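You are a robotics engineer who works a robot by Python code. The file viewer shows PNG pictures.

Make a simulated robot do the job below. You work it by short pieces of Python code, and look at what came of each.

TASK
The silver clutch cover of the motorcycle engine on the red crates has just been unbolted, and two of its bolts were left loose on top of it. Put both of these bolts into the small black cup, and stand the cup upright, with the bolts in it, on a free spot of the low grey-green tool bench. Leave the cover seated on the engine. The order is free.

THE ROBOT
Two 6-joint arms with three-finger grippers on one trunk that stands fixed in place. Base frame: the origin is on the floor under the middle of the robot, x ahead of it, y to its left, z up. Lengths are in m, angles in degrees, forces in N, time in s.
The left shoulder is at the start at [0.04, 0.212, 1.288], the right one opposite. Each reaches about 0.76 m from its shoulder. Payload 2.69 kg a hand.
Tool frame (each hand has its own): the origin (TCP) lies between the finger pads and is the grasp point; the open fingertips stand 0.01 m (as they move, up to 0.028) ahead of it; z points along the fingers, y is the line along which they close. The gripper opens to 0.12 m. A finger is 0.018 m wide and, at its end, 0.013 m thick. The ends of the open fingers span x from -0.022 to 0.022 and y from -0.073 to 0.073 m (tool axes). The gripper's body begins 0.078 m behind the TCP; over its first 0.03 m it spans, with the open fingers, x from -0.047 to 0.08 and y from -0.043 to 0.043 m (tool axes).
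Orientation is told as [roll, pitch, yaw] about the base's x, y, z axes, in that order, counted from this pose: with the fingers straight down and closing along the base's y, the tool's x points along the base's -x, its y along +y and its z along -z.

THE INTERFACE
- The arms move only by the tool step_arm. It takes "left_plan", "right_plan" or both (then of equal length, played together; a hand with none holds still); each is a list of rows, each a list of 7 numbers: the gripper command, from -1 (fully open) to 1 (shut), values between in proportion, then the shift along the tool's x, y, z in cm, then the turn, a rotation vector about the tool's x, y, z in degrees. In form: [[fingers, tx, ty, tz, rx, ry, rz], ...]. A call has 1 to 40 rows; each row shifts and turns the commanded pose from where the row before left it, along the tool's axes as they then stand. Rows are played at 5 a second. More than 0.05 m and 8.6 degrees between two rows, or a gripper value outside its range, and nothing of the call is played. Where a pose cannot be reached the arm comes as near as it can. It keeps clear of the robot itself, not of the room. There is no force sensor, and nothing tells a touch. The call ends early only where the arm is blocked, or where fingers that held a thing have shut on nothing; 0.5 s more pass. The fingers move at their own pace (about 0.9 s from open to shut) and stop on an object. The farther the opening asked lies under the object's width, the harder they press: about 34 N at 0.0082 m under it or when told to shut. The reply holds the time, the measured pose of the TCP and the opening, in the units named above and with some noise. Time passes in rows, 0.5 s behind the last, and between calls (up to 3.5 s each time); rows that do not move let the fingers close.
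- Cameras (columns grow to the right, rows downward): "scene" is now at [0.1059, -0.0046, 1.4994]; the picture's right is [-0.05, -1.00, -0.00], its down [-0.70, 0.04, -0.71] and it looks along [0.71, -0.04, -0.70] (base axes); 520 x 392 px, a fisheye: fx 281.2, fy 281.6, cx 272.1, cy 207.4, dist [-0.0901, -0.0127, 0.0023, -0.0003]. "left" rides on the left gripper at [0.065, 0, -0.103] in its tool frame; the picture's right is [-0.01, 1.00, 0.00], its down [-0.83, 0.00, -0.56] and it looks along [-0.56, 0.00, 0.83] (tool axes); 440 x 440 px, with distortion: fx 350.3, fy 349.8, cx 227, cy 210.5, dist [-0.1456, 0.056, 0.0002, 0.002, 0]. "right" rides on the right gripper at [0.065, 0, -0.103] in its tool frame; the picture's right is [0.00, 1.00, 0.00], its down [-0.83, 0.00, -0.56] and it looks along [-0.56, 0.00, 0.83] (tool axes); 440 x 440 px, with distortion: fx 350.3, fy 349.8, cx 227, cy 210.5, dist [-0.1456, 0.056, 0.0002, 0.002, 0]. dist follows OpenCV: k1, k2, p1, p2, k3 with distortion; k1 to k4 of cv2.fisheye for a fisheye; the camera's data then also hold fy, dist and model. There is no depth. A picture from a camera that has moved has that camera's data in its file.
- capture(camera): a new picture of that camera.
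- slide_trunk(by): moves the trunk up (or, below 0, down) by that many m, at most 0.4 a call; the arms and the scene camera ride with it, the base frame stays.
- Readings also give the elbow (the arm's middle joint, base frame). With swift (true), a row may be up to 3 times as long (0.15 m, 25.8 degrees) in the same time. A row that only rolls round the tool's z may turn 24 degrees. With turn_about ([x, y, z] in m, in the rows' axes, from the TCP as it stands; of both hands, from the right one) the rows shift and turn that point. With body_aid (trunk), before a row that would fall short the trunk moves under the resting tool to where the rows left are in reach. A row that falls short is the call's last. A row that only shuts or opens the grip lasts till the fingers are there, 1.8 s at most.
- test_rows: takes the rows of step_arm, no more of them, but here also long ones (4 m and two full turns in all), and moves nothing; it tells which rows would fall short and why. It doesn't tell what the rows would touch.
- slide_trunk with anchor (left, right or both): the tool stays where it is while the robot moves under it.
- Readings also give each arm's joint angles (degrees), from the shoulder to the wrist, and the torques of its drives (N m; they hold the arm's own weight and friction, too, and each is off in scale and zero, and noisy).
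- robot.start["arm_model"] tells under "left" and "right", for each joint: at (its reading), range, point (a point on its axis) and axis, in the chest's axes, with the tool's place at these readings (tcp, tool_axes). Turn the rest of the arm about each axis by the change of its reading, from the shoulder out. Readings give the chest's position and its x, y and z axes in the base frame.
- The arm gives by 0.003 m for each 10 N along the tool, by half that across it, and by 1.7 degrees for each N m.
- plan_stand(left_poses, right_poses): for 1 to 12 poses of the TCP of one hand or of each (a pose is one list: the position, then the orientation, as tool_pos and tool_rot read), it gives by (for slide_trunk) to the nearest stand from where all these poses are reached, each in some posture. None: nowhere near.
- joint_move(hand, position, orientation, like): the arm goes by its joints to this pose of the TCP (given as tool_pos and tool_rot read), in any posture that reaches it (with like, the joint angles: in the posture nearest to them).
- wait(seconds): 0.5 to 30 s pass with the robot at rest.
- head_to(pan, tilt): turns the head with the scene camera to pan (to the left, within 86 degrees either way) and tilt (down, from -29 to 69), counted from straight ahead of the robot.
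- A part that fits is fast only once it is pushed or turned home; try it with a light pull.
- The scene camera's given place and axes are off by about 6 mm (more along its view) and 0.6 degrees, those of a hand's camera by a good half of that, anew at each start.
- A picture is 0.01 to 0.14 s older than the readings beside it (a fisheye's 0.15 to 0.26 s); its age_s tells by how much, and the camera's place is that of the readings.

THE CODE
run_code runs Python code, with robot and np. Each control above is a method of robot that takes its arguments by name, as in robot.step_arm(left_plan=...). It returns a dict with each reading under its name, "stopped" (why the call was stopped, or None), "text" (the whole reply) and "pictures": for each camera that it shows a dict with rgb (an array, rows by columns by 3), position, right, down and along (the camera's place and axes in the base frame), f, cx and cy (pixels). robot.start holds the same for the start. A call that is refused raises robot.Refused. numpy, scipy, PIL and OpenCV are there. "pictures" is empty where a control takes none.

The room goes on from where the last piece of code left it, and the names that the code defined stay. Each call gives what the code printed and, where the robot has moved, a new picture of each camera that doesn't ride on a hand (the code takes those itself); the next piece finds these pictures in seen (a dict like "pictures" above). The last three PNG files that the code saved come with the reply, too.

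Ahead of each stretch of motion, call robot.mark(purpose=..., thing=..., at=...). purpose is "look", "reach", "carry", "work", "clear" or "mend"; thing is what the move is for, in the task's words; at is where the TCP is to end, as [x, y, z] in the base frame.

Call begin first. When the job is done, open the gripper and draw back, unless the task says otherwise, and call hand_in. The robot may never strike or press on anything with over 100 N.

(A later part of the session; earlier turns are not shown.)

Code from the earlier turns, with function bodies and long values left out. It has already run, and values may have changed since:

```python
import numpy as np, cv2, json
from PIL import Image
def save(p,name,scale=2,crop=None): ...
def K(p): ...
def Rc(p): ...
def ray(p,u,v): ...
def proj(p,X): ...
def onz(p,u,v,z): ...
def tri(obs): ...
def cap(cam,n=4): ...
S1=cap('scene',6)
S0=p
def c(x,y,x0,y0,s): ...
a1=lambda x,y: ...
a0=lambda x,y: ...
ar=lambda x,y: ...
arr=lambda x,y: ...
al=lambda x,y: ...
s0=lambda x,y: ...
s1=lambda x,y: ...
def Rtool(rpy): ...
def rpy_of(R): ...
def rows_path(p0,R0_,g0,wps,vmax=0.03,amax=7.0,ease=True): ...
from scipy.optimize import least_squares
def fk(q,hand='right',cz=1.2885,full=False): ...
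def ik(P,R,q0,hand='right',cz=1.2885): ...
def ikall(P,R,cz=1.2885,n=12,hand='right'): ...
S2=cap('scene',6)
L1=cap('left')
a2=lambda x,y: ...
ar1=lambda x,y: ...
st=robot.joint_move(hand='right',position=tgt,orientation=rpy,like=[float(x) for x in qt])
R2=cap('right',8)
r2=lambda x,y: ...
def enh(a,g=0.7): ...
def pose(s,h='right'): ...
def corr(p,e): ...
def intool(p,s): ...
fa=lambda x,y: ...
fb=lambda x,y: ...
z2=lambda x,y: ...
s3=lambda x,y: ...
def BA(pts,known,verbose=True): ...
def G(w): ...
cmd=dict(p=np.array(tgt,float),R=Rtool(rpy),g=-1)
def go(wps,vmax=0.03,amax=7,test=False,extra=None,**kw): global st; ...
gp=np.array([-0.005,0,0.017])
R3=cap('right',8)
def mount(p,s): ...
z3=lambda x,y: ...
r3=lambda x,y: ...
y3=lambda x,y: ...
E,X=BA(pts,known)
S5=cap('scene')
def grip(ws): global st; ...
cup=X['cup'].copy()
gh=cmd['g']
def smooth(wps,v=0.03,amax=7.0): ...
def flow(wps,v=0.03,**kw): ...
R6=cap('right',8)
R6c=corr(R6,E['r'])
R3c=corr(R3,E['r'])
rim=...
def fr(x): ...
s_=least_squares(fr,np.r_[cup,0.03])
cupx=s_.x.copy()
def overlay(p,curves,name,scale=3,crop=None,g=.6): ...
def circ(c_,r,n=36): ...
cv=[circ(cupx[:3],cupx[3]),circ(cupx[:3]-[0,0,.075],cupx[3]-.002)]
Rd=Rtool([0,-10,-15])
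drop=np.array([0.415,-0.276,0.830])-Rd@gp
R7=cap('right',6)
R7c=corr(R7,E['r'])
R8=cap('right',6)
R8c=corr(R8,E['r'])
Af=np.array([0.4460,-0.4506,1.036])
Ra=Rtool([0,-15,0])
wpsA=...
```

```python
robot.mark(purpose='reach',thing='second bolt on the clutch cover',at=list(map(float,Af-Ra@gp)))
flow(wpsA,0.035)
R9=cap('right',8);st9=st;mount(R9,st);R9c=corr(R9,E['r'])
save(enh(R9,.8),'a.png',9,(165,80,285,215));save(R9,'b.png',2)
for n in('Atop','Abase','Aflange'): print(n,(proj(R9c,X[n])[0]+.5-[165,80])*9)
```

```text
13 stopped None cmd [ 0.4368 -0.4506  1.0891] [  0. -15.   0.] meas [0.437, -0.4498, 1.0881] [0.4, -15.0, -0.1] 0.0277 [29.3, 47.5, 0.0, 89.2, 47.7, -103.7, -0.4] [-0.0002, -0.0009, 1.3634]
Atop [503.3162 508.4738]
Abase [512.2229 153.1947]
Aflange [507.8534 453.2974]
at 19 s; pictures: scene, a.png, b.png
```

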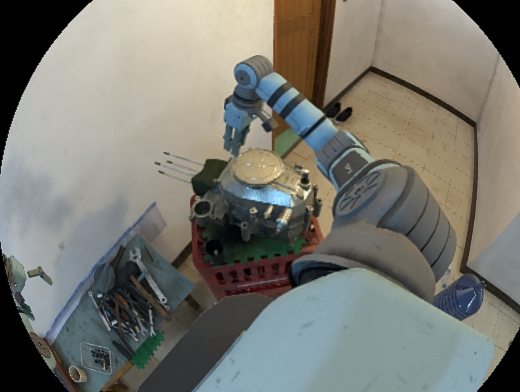

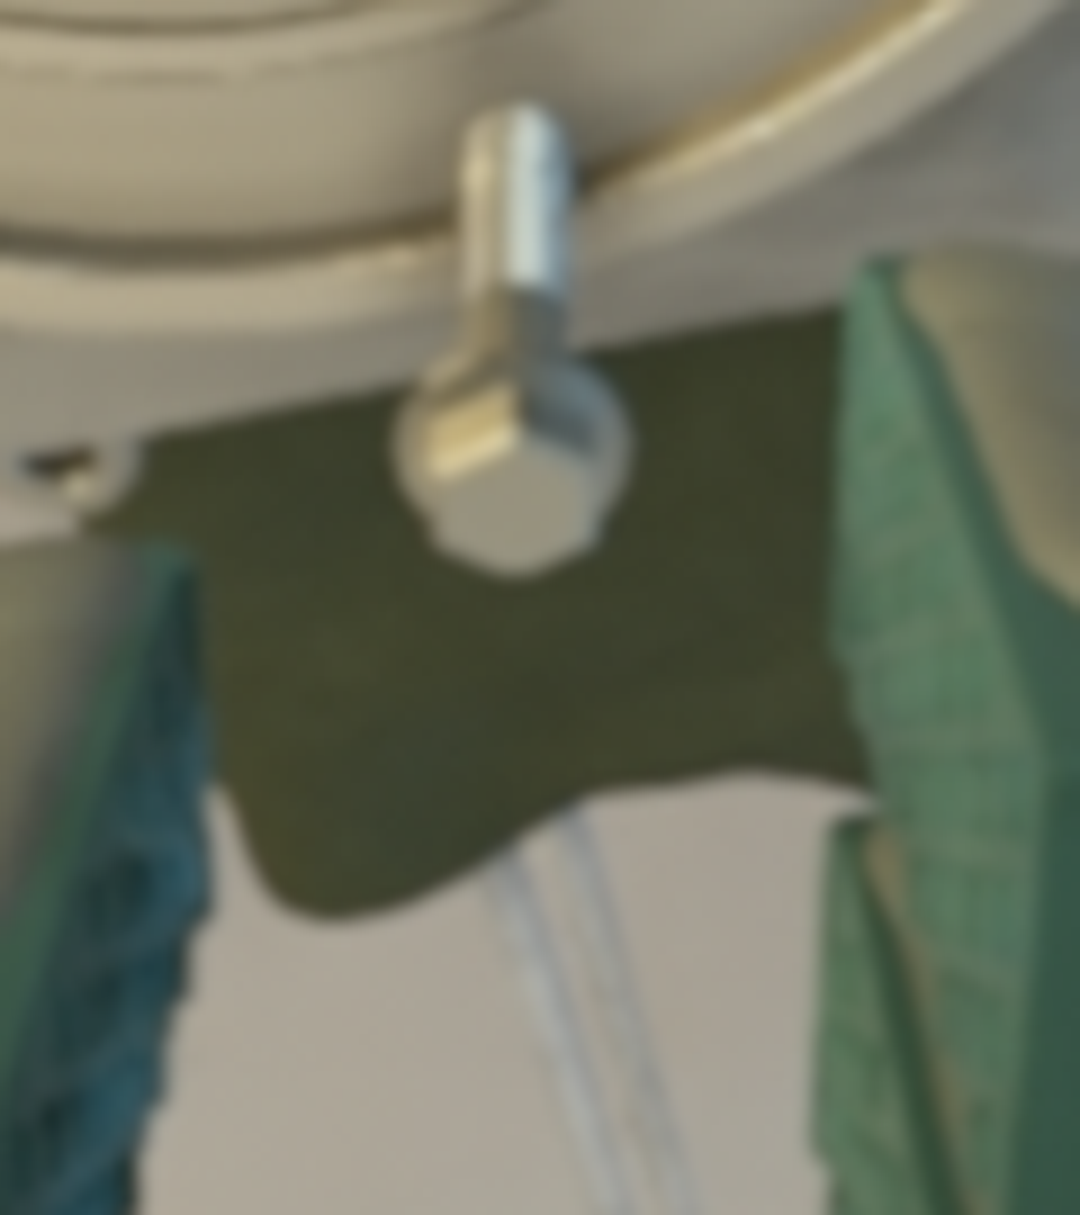

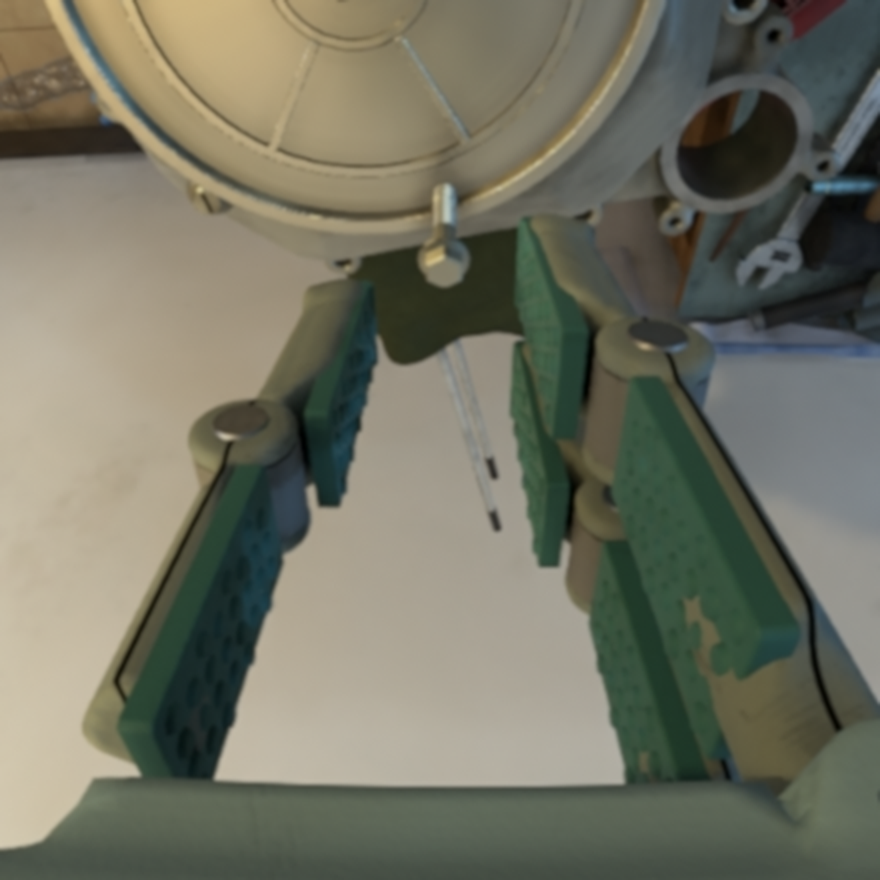

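```python
go([(Af+[0,0.0003,0]-Ra@gp,Ra,G(0.028))],vmax=0.014)
R10=cap('right',6);mount(R10,st);R10c=corr(R10,E['r']);T_,Rt_=pose(st)
save(enh(R10,.8),'a.png',8,(170,90,280,260))
print('gp',(proj(R10c,T_+Rt_@gp)[0]+.5-[170,90])*8)
```

```text
3 stopped None cmd [ 0.4368 -0.4503  1.0511] [  0. -15.   0.] meas [0.4366, -0.4503, 1.0498] [0.3, -15.0, -0.1] 0.0277 [25.3, 45.4, 0.0, 86.7, 45.1, -97.9, -2.3] [-0.0002, -0.0006, 1.3634]
gp [423.0338 770.1533]
at 20 s; pictures: scene, a.png
```

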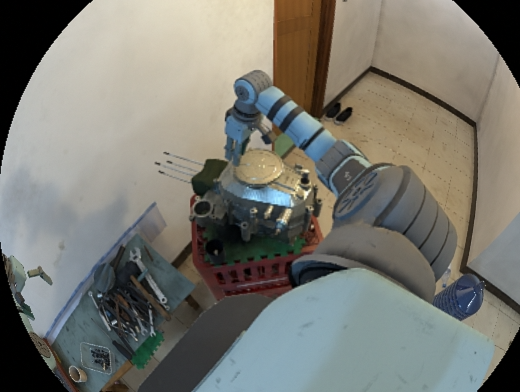

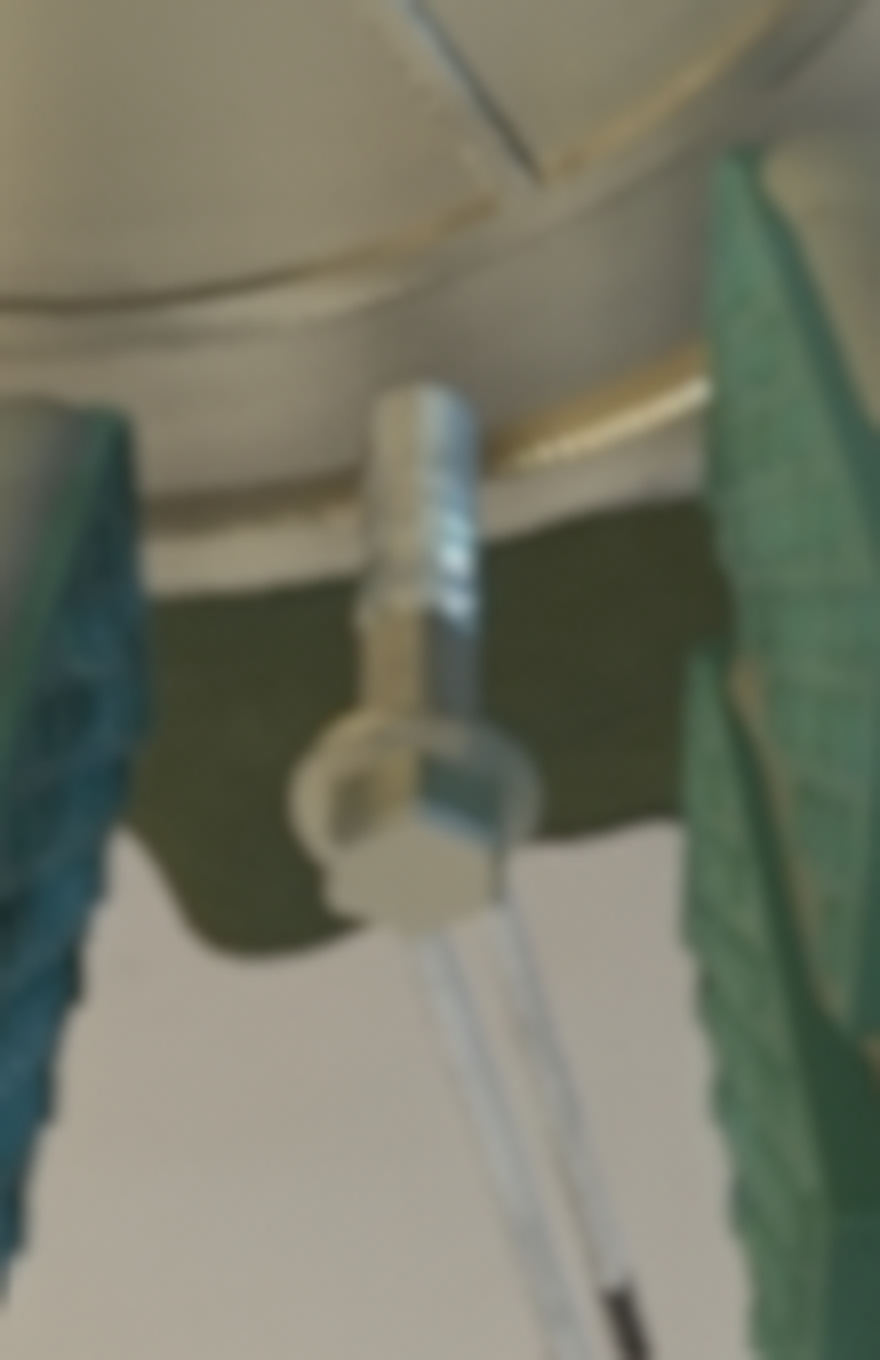

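```python
print('bolt1 head',onz(R8c,*c(676,370,0,0,3),0.78))
grip([0.017,0.005])
if 0.008<st['right_grip_width']<0.013:
    gh=cmd['g'];p0=cmd['p'].copy()
    d2=np.array([0.415,-0.276,0.830])+0.013*Rd[:,1]
    robot.mark(purpose='carry',thing='second bolt into the small black cup',at=list(map(float,d2-Rd@gp)))
    R15=Rtool([0,-15,-15])
    flow([(p0+[-0.001,0.001,0.015],Ra,gh),(p0+[-0.006,0.02,0.033],Rtool([0,-16,0]),gh),([0.412,-0.34,1.075],Rtool([0,-23,-3]),gh),([0.402,-0.28,1.02],Rtool([0,-24,-10]),gh),([0.404,-0.263,0.965],Rtool([0,-20,-15]),gh),(d2+[0,0,0.06]-R15@gp,R15,gh)],0.03)
R11=cap('right',6);st11=st;mount(R11,st);R11c=corr(R11,E['r'])
overlay(R11c,[cv[0],circ(np.r_[d2[:2],.78],.006,12)],'a.png',3,g=.55)
```

```text
bolt1 head [ 0.4156 -0.2756  0.78  ]
None [0.4366, -0.45, 1.0503] [0.3, -15.0, -0.1] 0.0111
14 stopped stopped in row 7 (right hand): the held thing left the tool; the commanded pose is now the measured one cmd [ 0.4094 -0.2611  0.9051] [  0. -15. -15.] meas [0.4091, -0.3296, 1.0689] [-0.1, -23.1, -4.0] 0.0049 [15.5, 34.1, 0.0, 120.1, 33.9, -107.8, 20.3] [-0.0002, -0.0009, 1.3634]
at 23 s; pictures: scene, a.png
```

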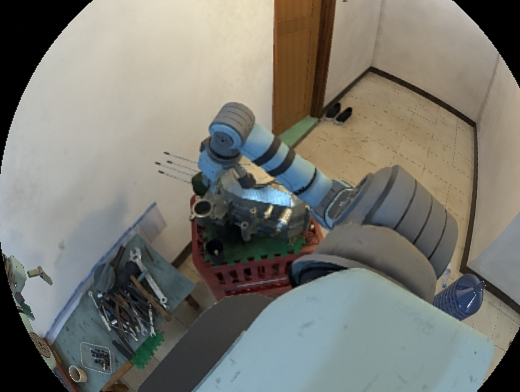

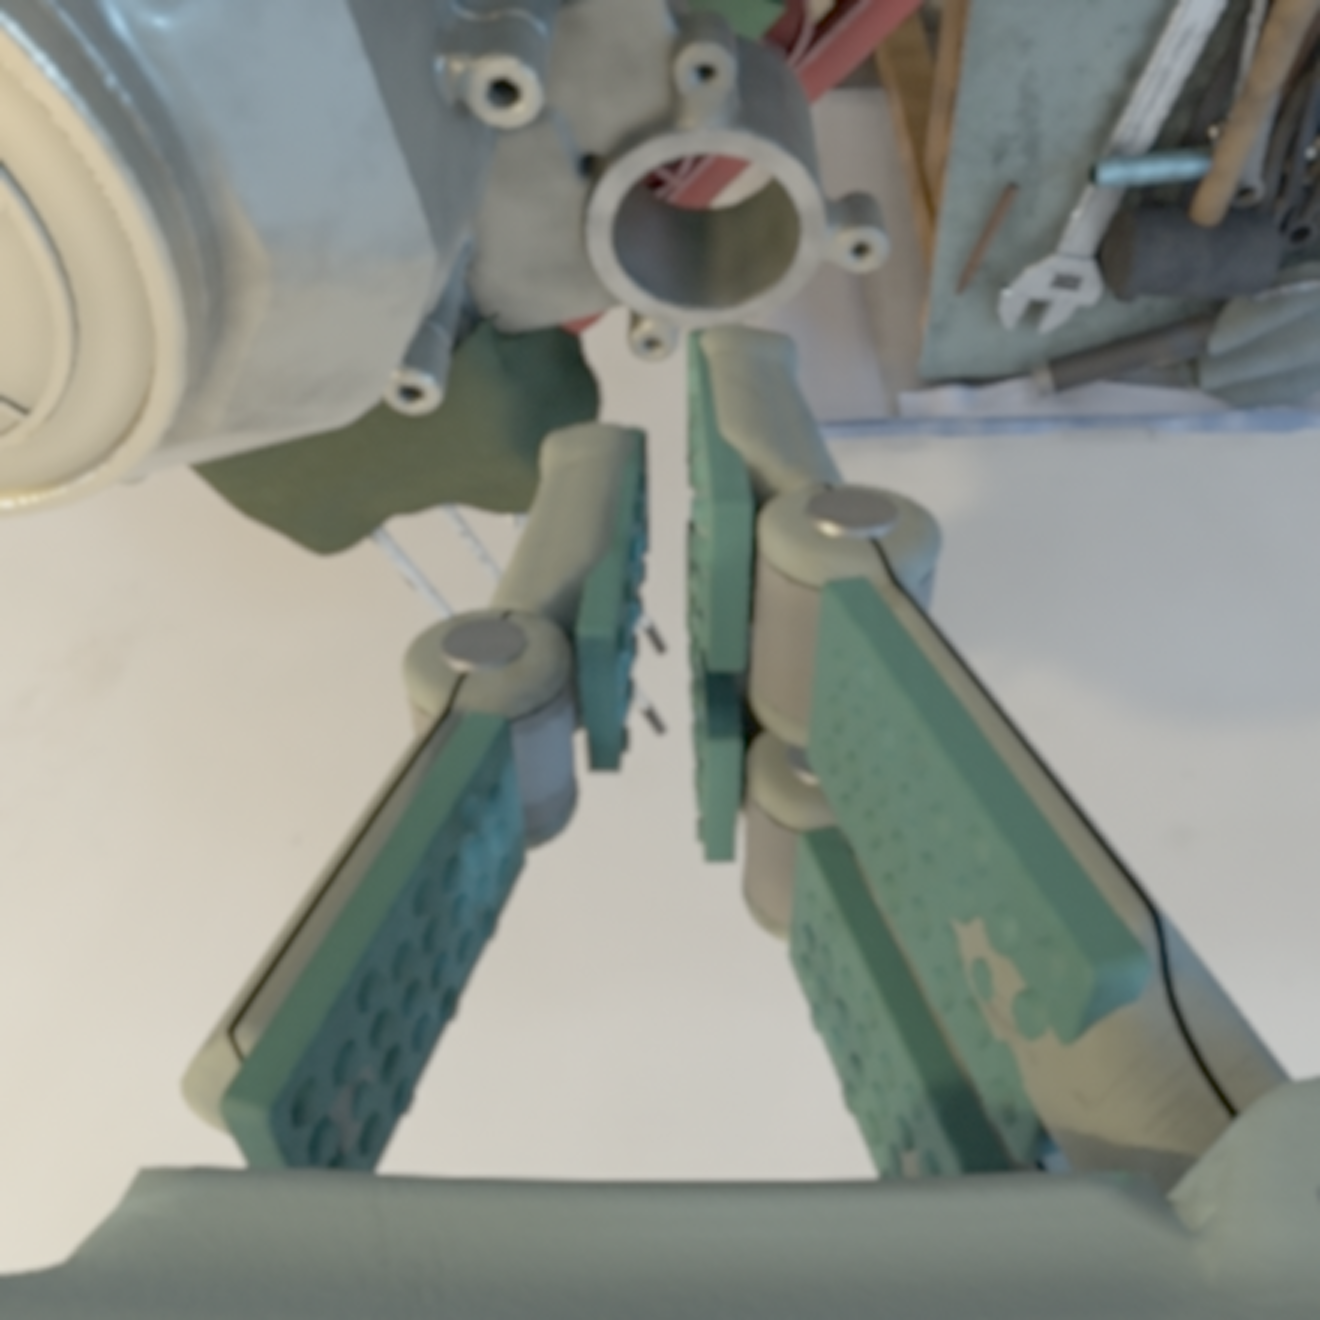

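```python
cmd.update(p=pose(st)[0],R=pose(st)[1])
print(st['text'])
S7=cap('scene',10);S7['cam']='s';L2=cap('left',4)
save(enh(S7,.6),'a.png',8,(170,150,335,300))
save(enh(S2,.6),'b.png',8,(170,150,335,300))
d=np.abs(S7['rgb']-S2['rgb']*(S7['rgb'][300:,50:200].mean()/S2['rgb'][300:,50:200].mean()))
save(np.clip(d*5,0,255),'c.png',3)
```

```text
t: 23.2
left_tool_pos: [0.5512, 0.2121, 1.1003]
left_tool_rot: [0.0, 0.1, 0.0]
left_grip_width: 0.1197
left_joint angles: [65.2, 0.0, 0.0, 44.8, 0.0, -110.0, -0.1]
left_joint torques: [15.39, 0.57, 0.46, 5.69, 0.03, -0.13, 0.03]
left_elbow: [0.319, 0.2113, 1.2641]
right_tool_pos: [0.4091, -0.3296, 1.0689]
right_tool_rot: [-0.1, -23.1, -4.0]
right_grip_width: 0.0049
right_joint angles: [15.5, 34.1, 0.0, 120.1, 33.9, -107.8, 20.3]
right_joint torques: [5.05, 3.07, 1.25, 2.54, -0.12, 0.53, 0.14]
right_elbow: [0.1341, -0.3743, 1.1361]
right joints allow a turn about the tool's z of: [150.0, -190.0]
trunk travel left (down, up): [-0.49, 0.007]
chest position: [-0.0002, -0.0009, 1.3634]
chest axes: [[1.0, 0.0, -0.0002], [0.0, 1.0, 0.0004], [0.0002, -0.0004, 1.0]]
head pan, tilt: [-54.9, 54.9]
stopped in row 7 (right hand): the held thing left the tool; the commanded pose is now the measured one
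at 23 s; pictures: a.png, b.png, c.png
```

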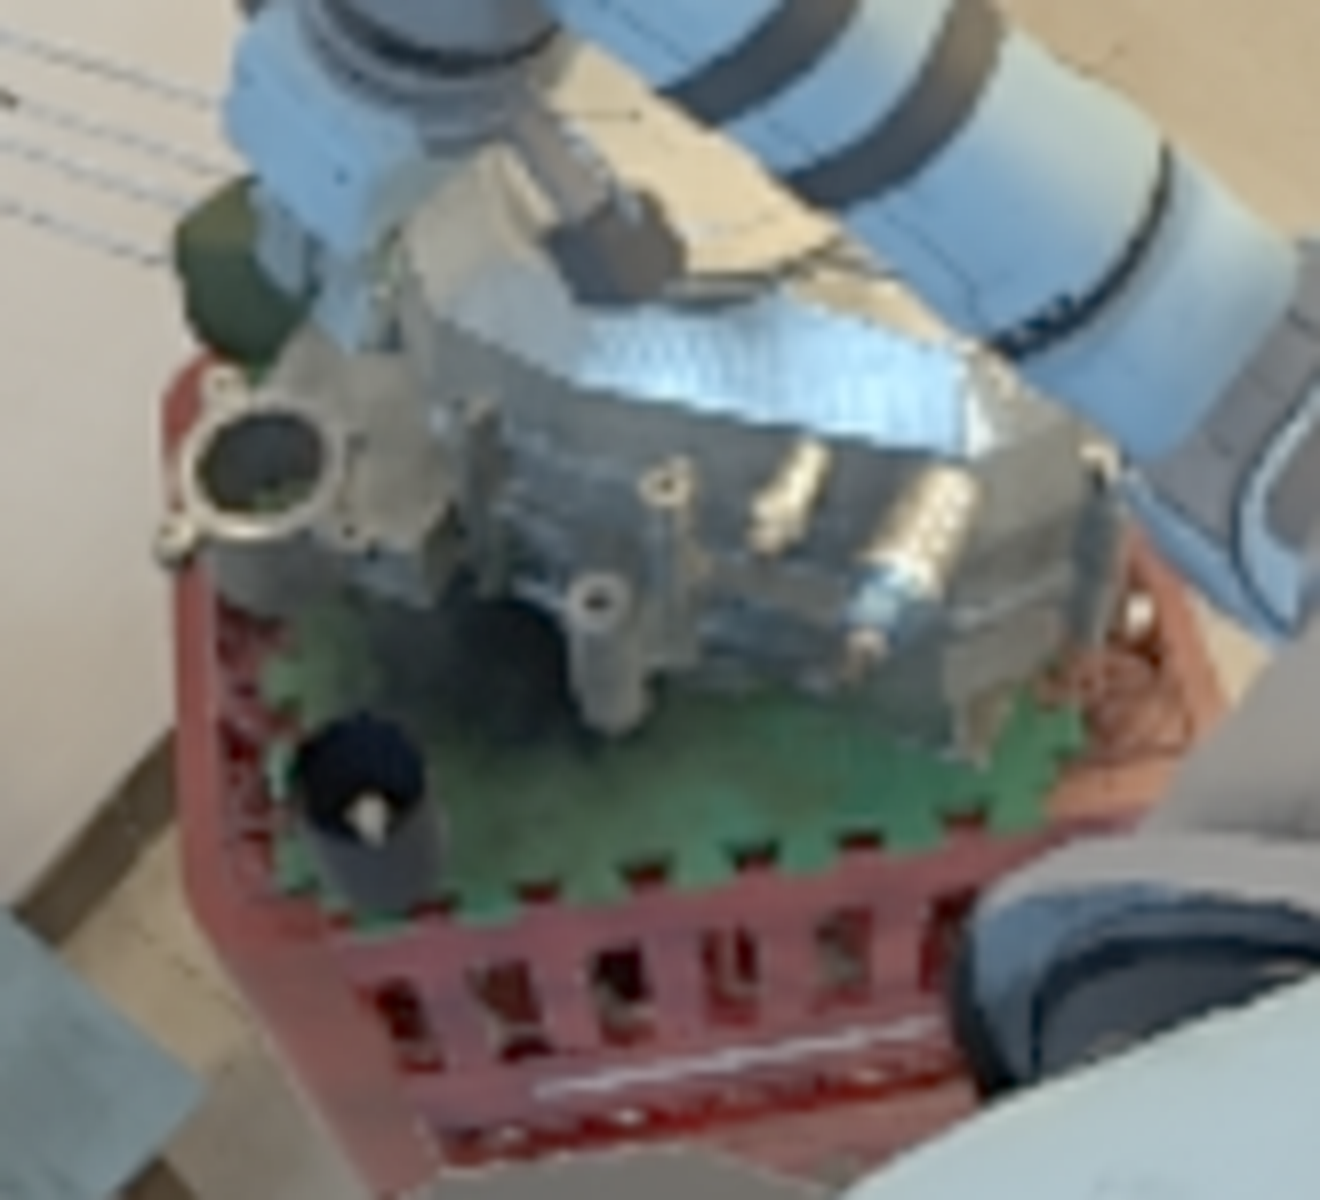

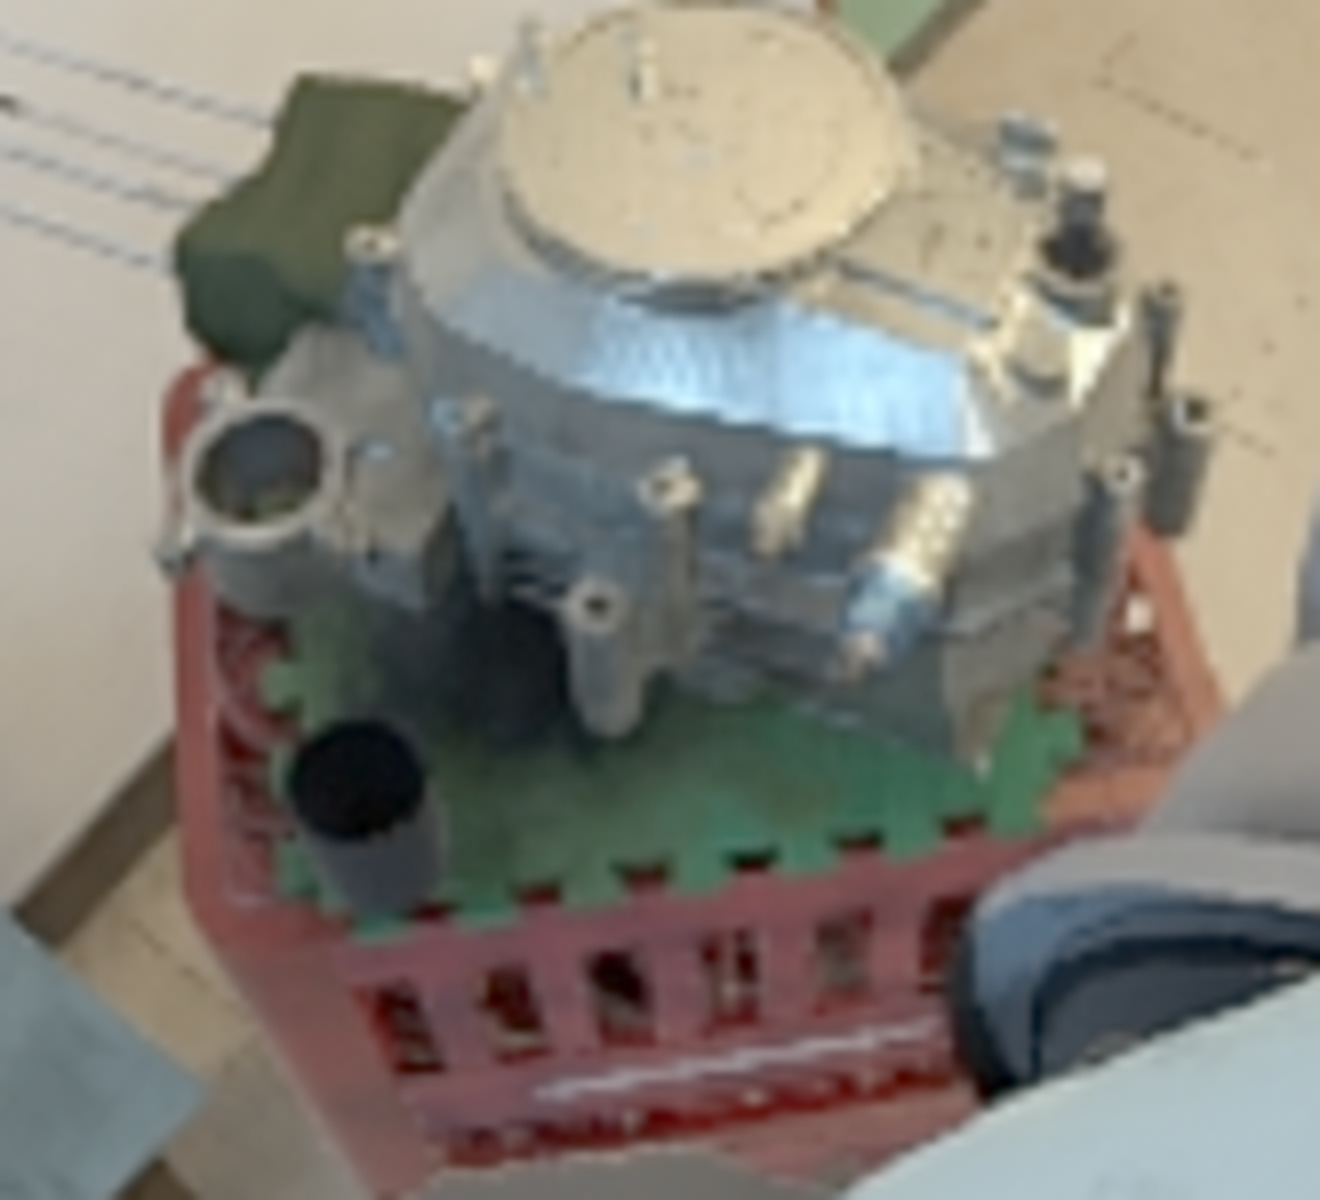

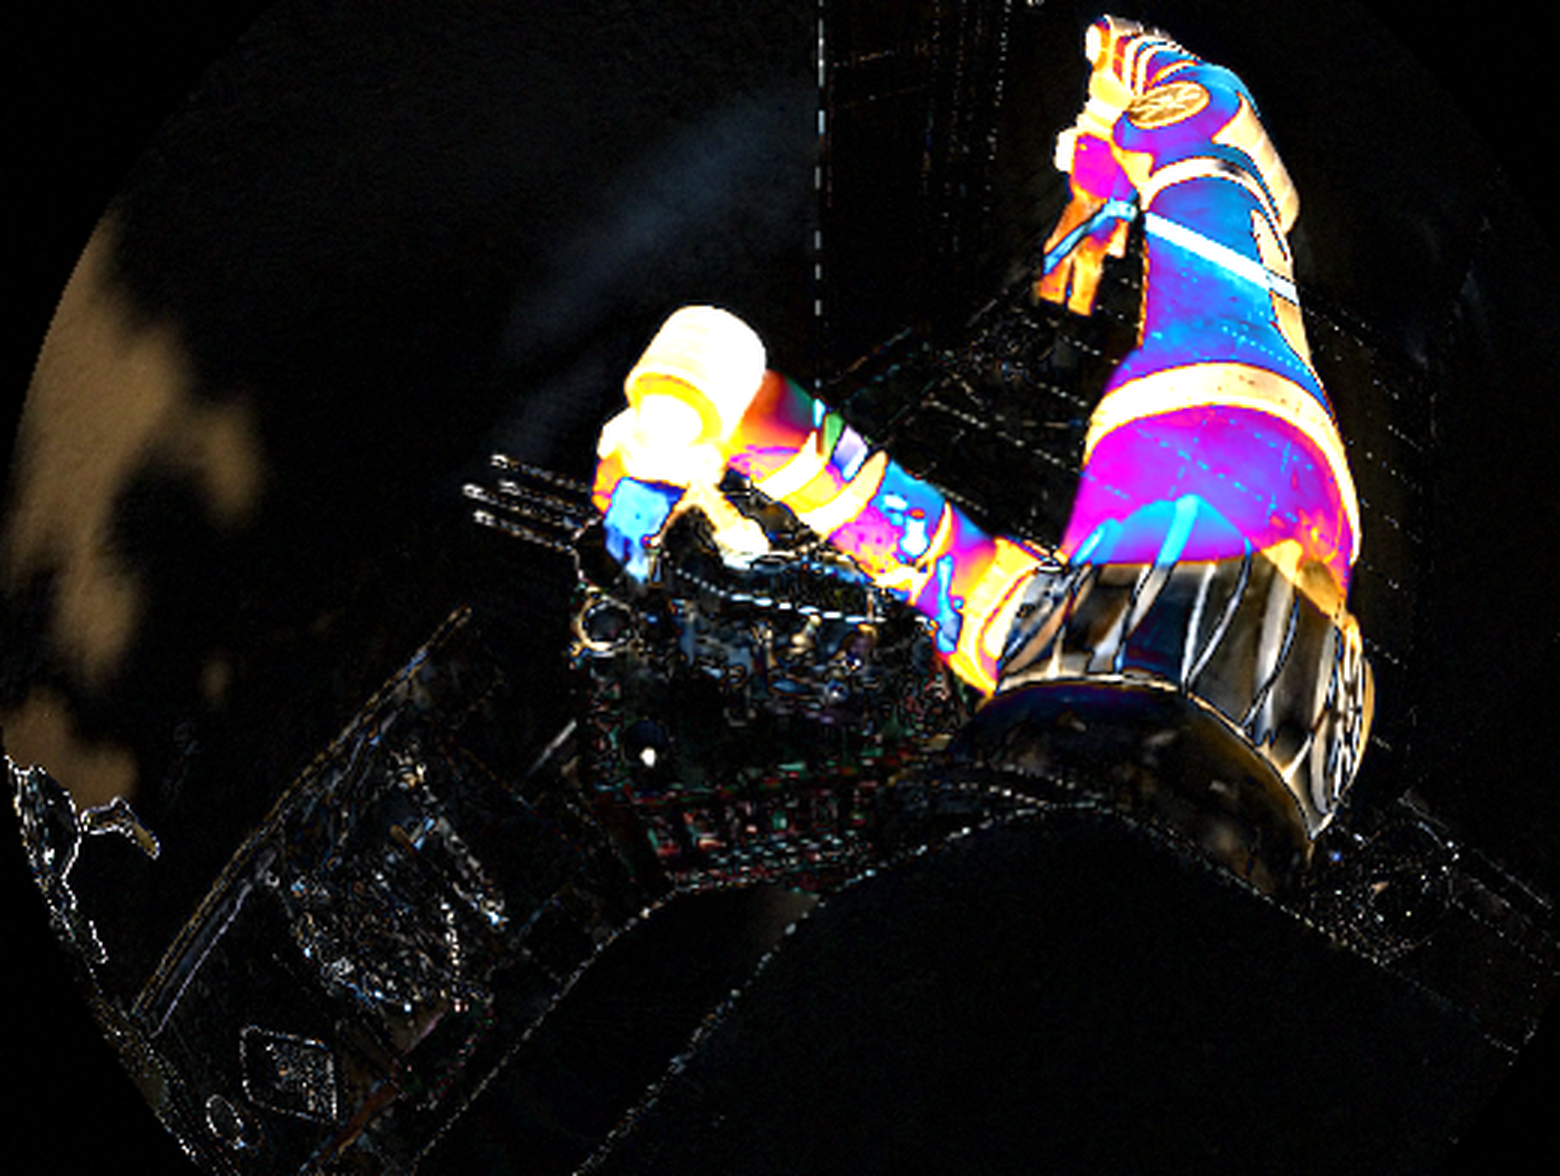

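```python
R11=cap('right',12);mount(R11,st);R11c=corr(R11,E['r'])
save(enh(R11,.7),'a.png',7,(120,0,330,170))
save(enh(R11,.7),'b.png',6,(180,95,330,320))
S7c=corr(S7,E['s']);T_,Rt_=pose(st)
overlay(S7c,[np.array([T_+Rt_@v for v in ([0,.008,.017],[0.007,.008,.045],[.022,.015,.028],[-.022,.015,.028])])],'c.png',14,(185,150,265,230),g=.8)
```

```text
at 23 s; pictures: a.png, b.png, c.png
```

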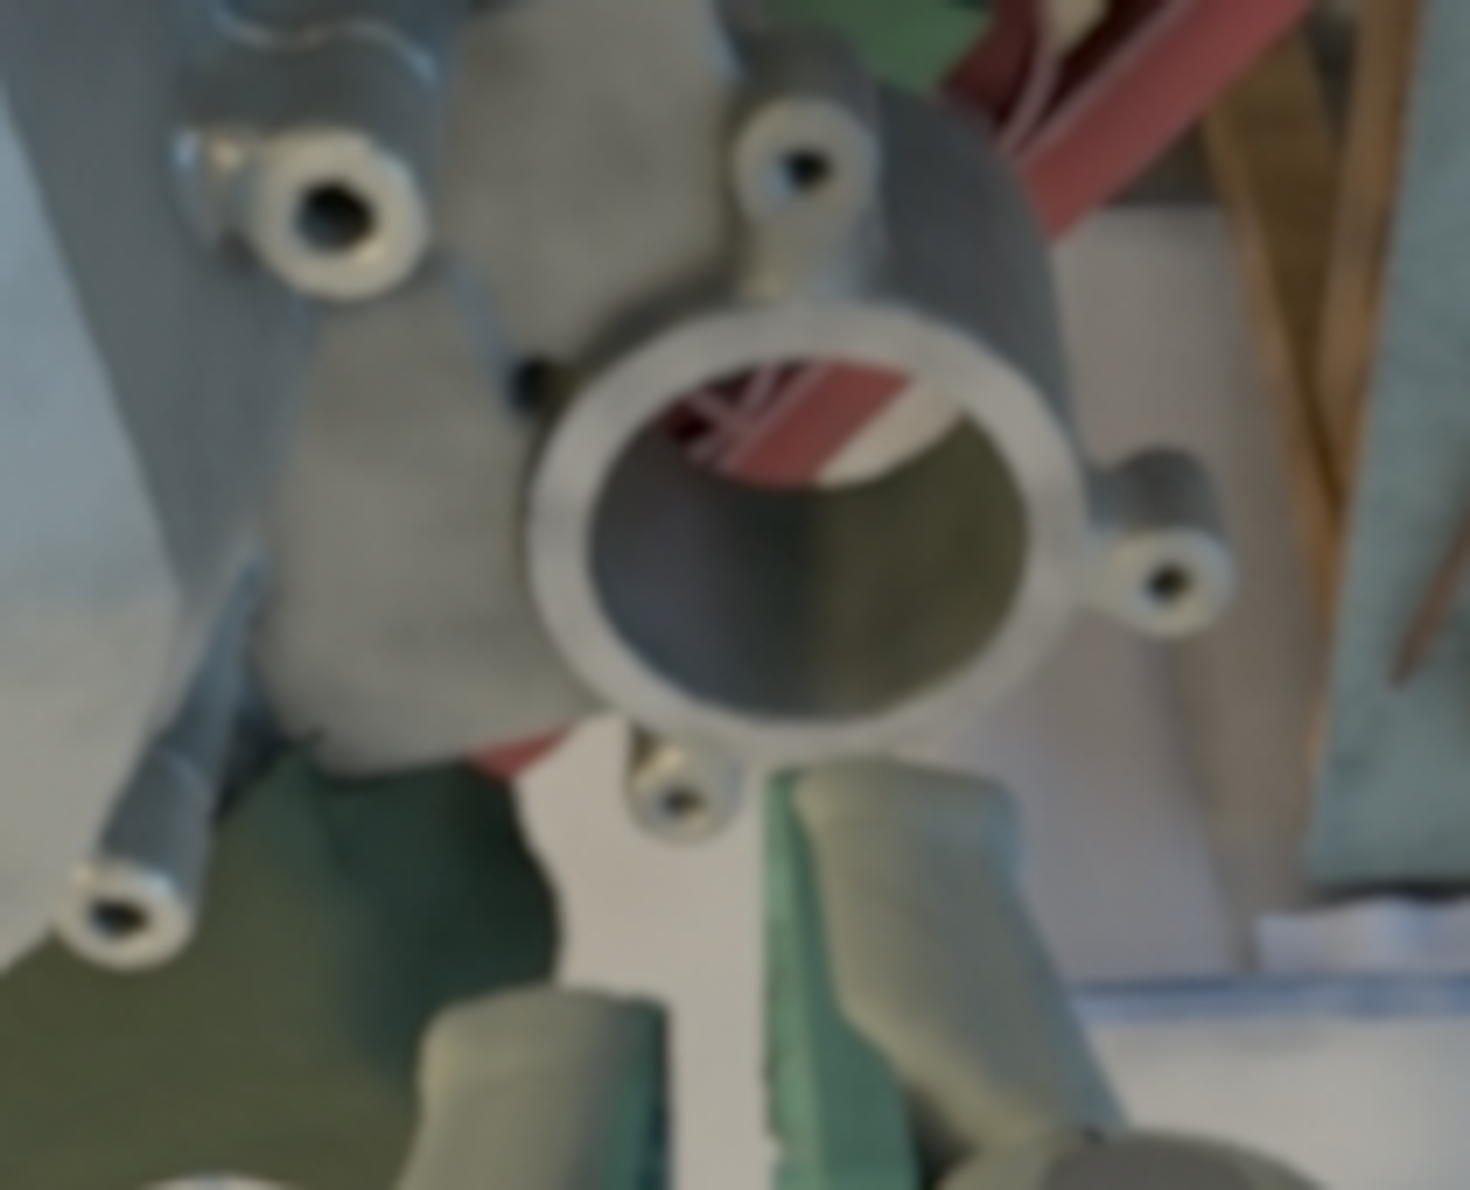

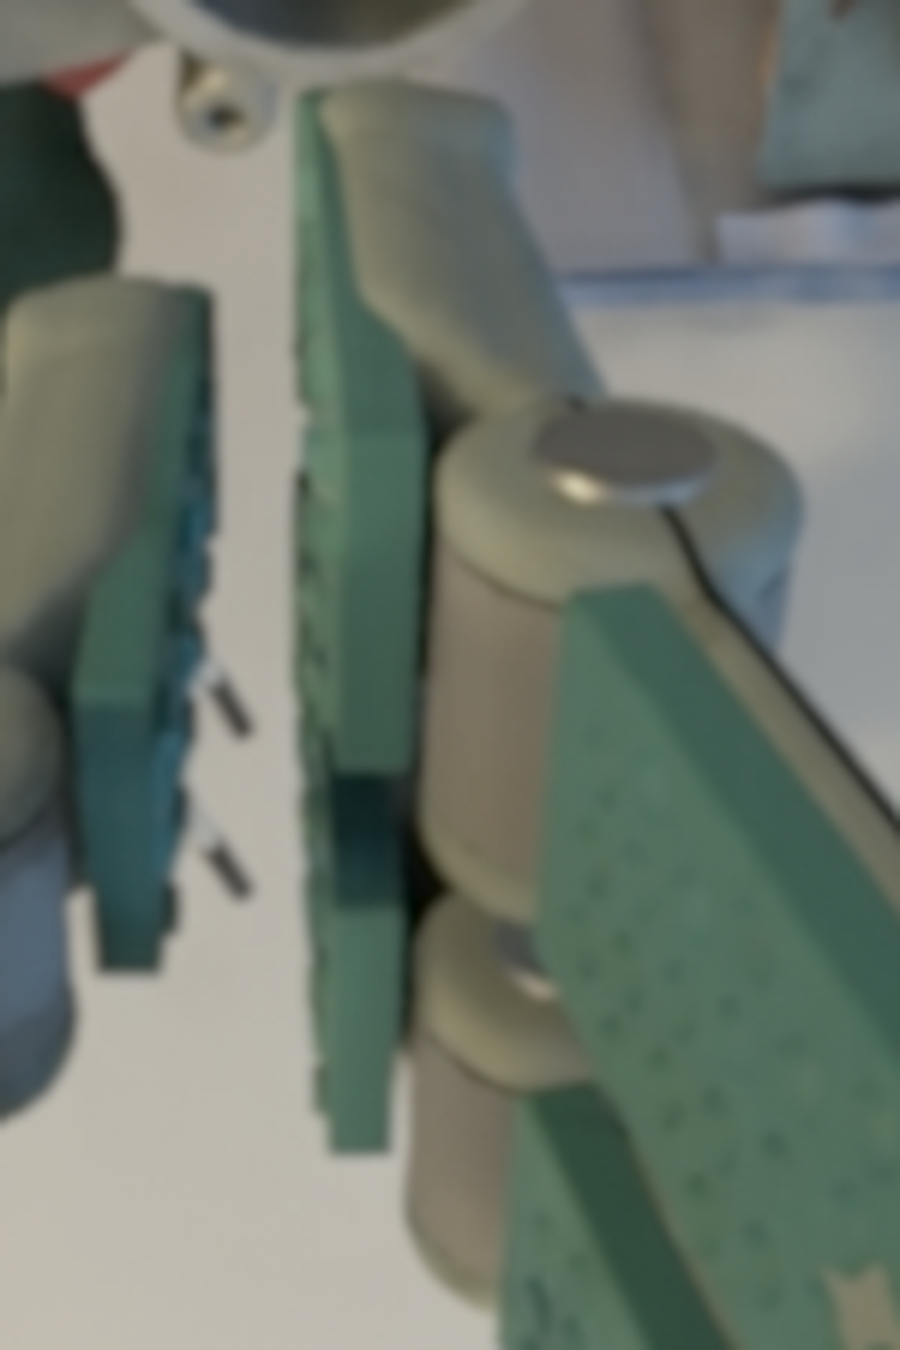

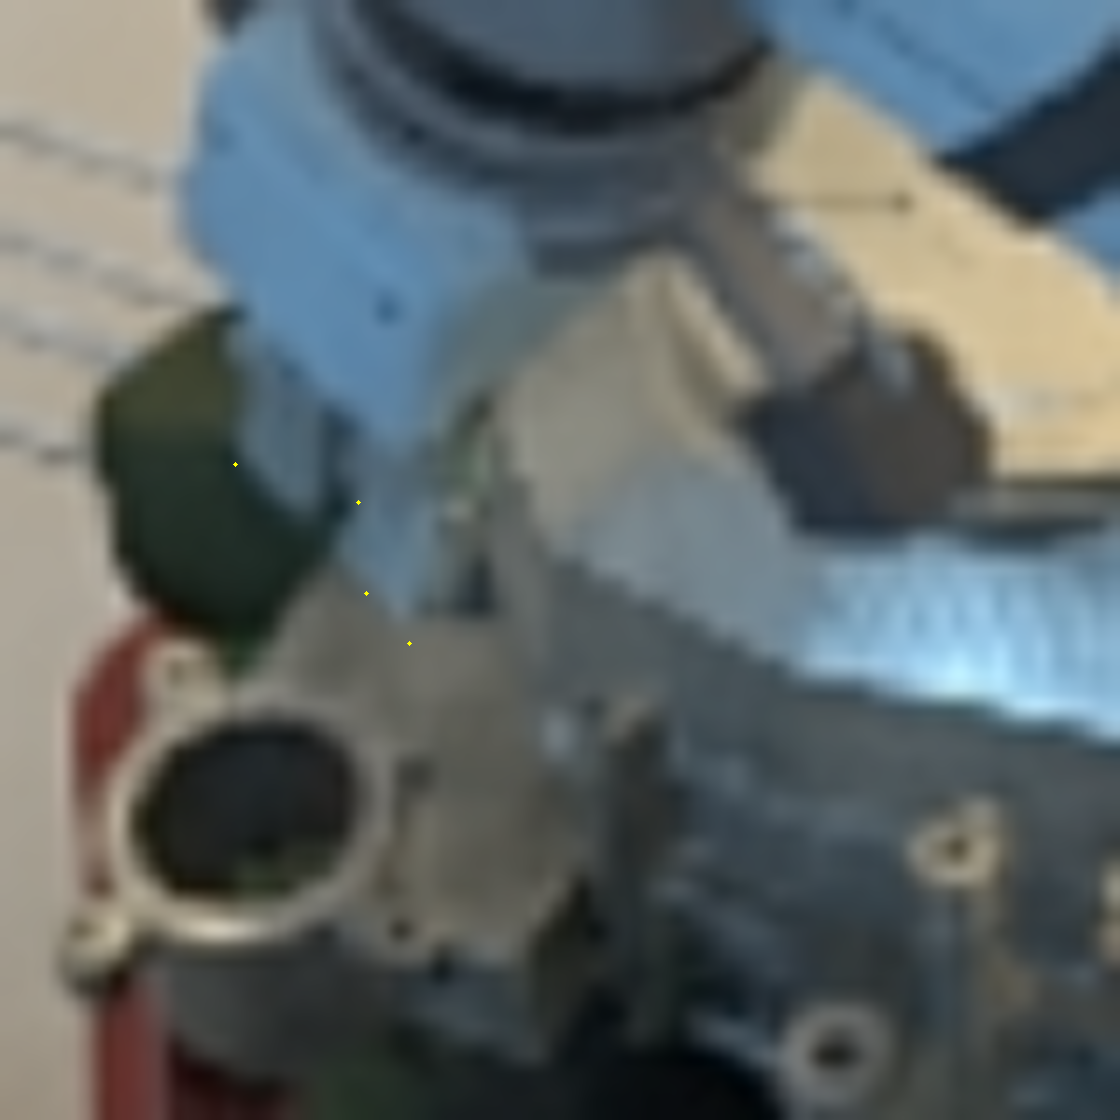

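```python
sp=onz(R11c,*c(1070,15,120,0,7),0.738);print(sp)
ims=[]
for P_ in (R11c,R9c,R10c,corr(R2,E['r']),R8c,R6c):
    u=proj(P_,sp)[0];print(u)
    a=np.pad(enh(P_,.6),((60,60),(60,60),(0,0)));x,y=int(np.clip(u[0],-20,460))+60,int(np.clip(u[1],-20,460))+60
    ims.append(a[y-40:y+40,x-40:x+40])
save(np.vstack([np.hstack(ims[:3]),np.hstack(ims[3:])]),'a.png',6)
save(np.hstack([enh(S7,.7)[210:340,140:240],enh(S5,.7)[210:340,140:240]]),'b.png',8)
save(np.hstack([L2['rgb'],L1['rgb']]),'c.png',2)
```

```text
[ 0.5014 -0.2852  0.738 ]
[272.3571   1.6429]
[361.9824  21.4001]
[372.4487  34.3682]
[354.8137  19.2793]
[244.2678 195.4814]
[241.2589 127.1398]
at 23 s; pictures: a.png, b.png, c.png
```

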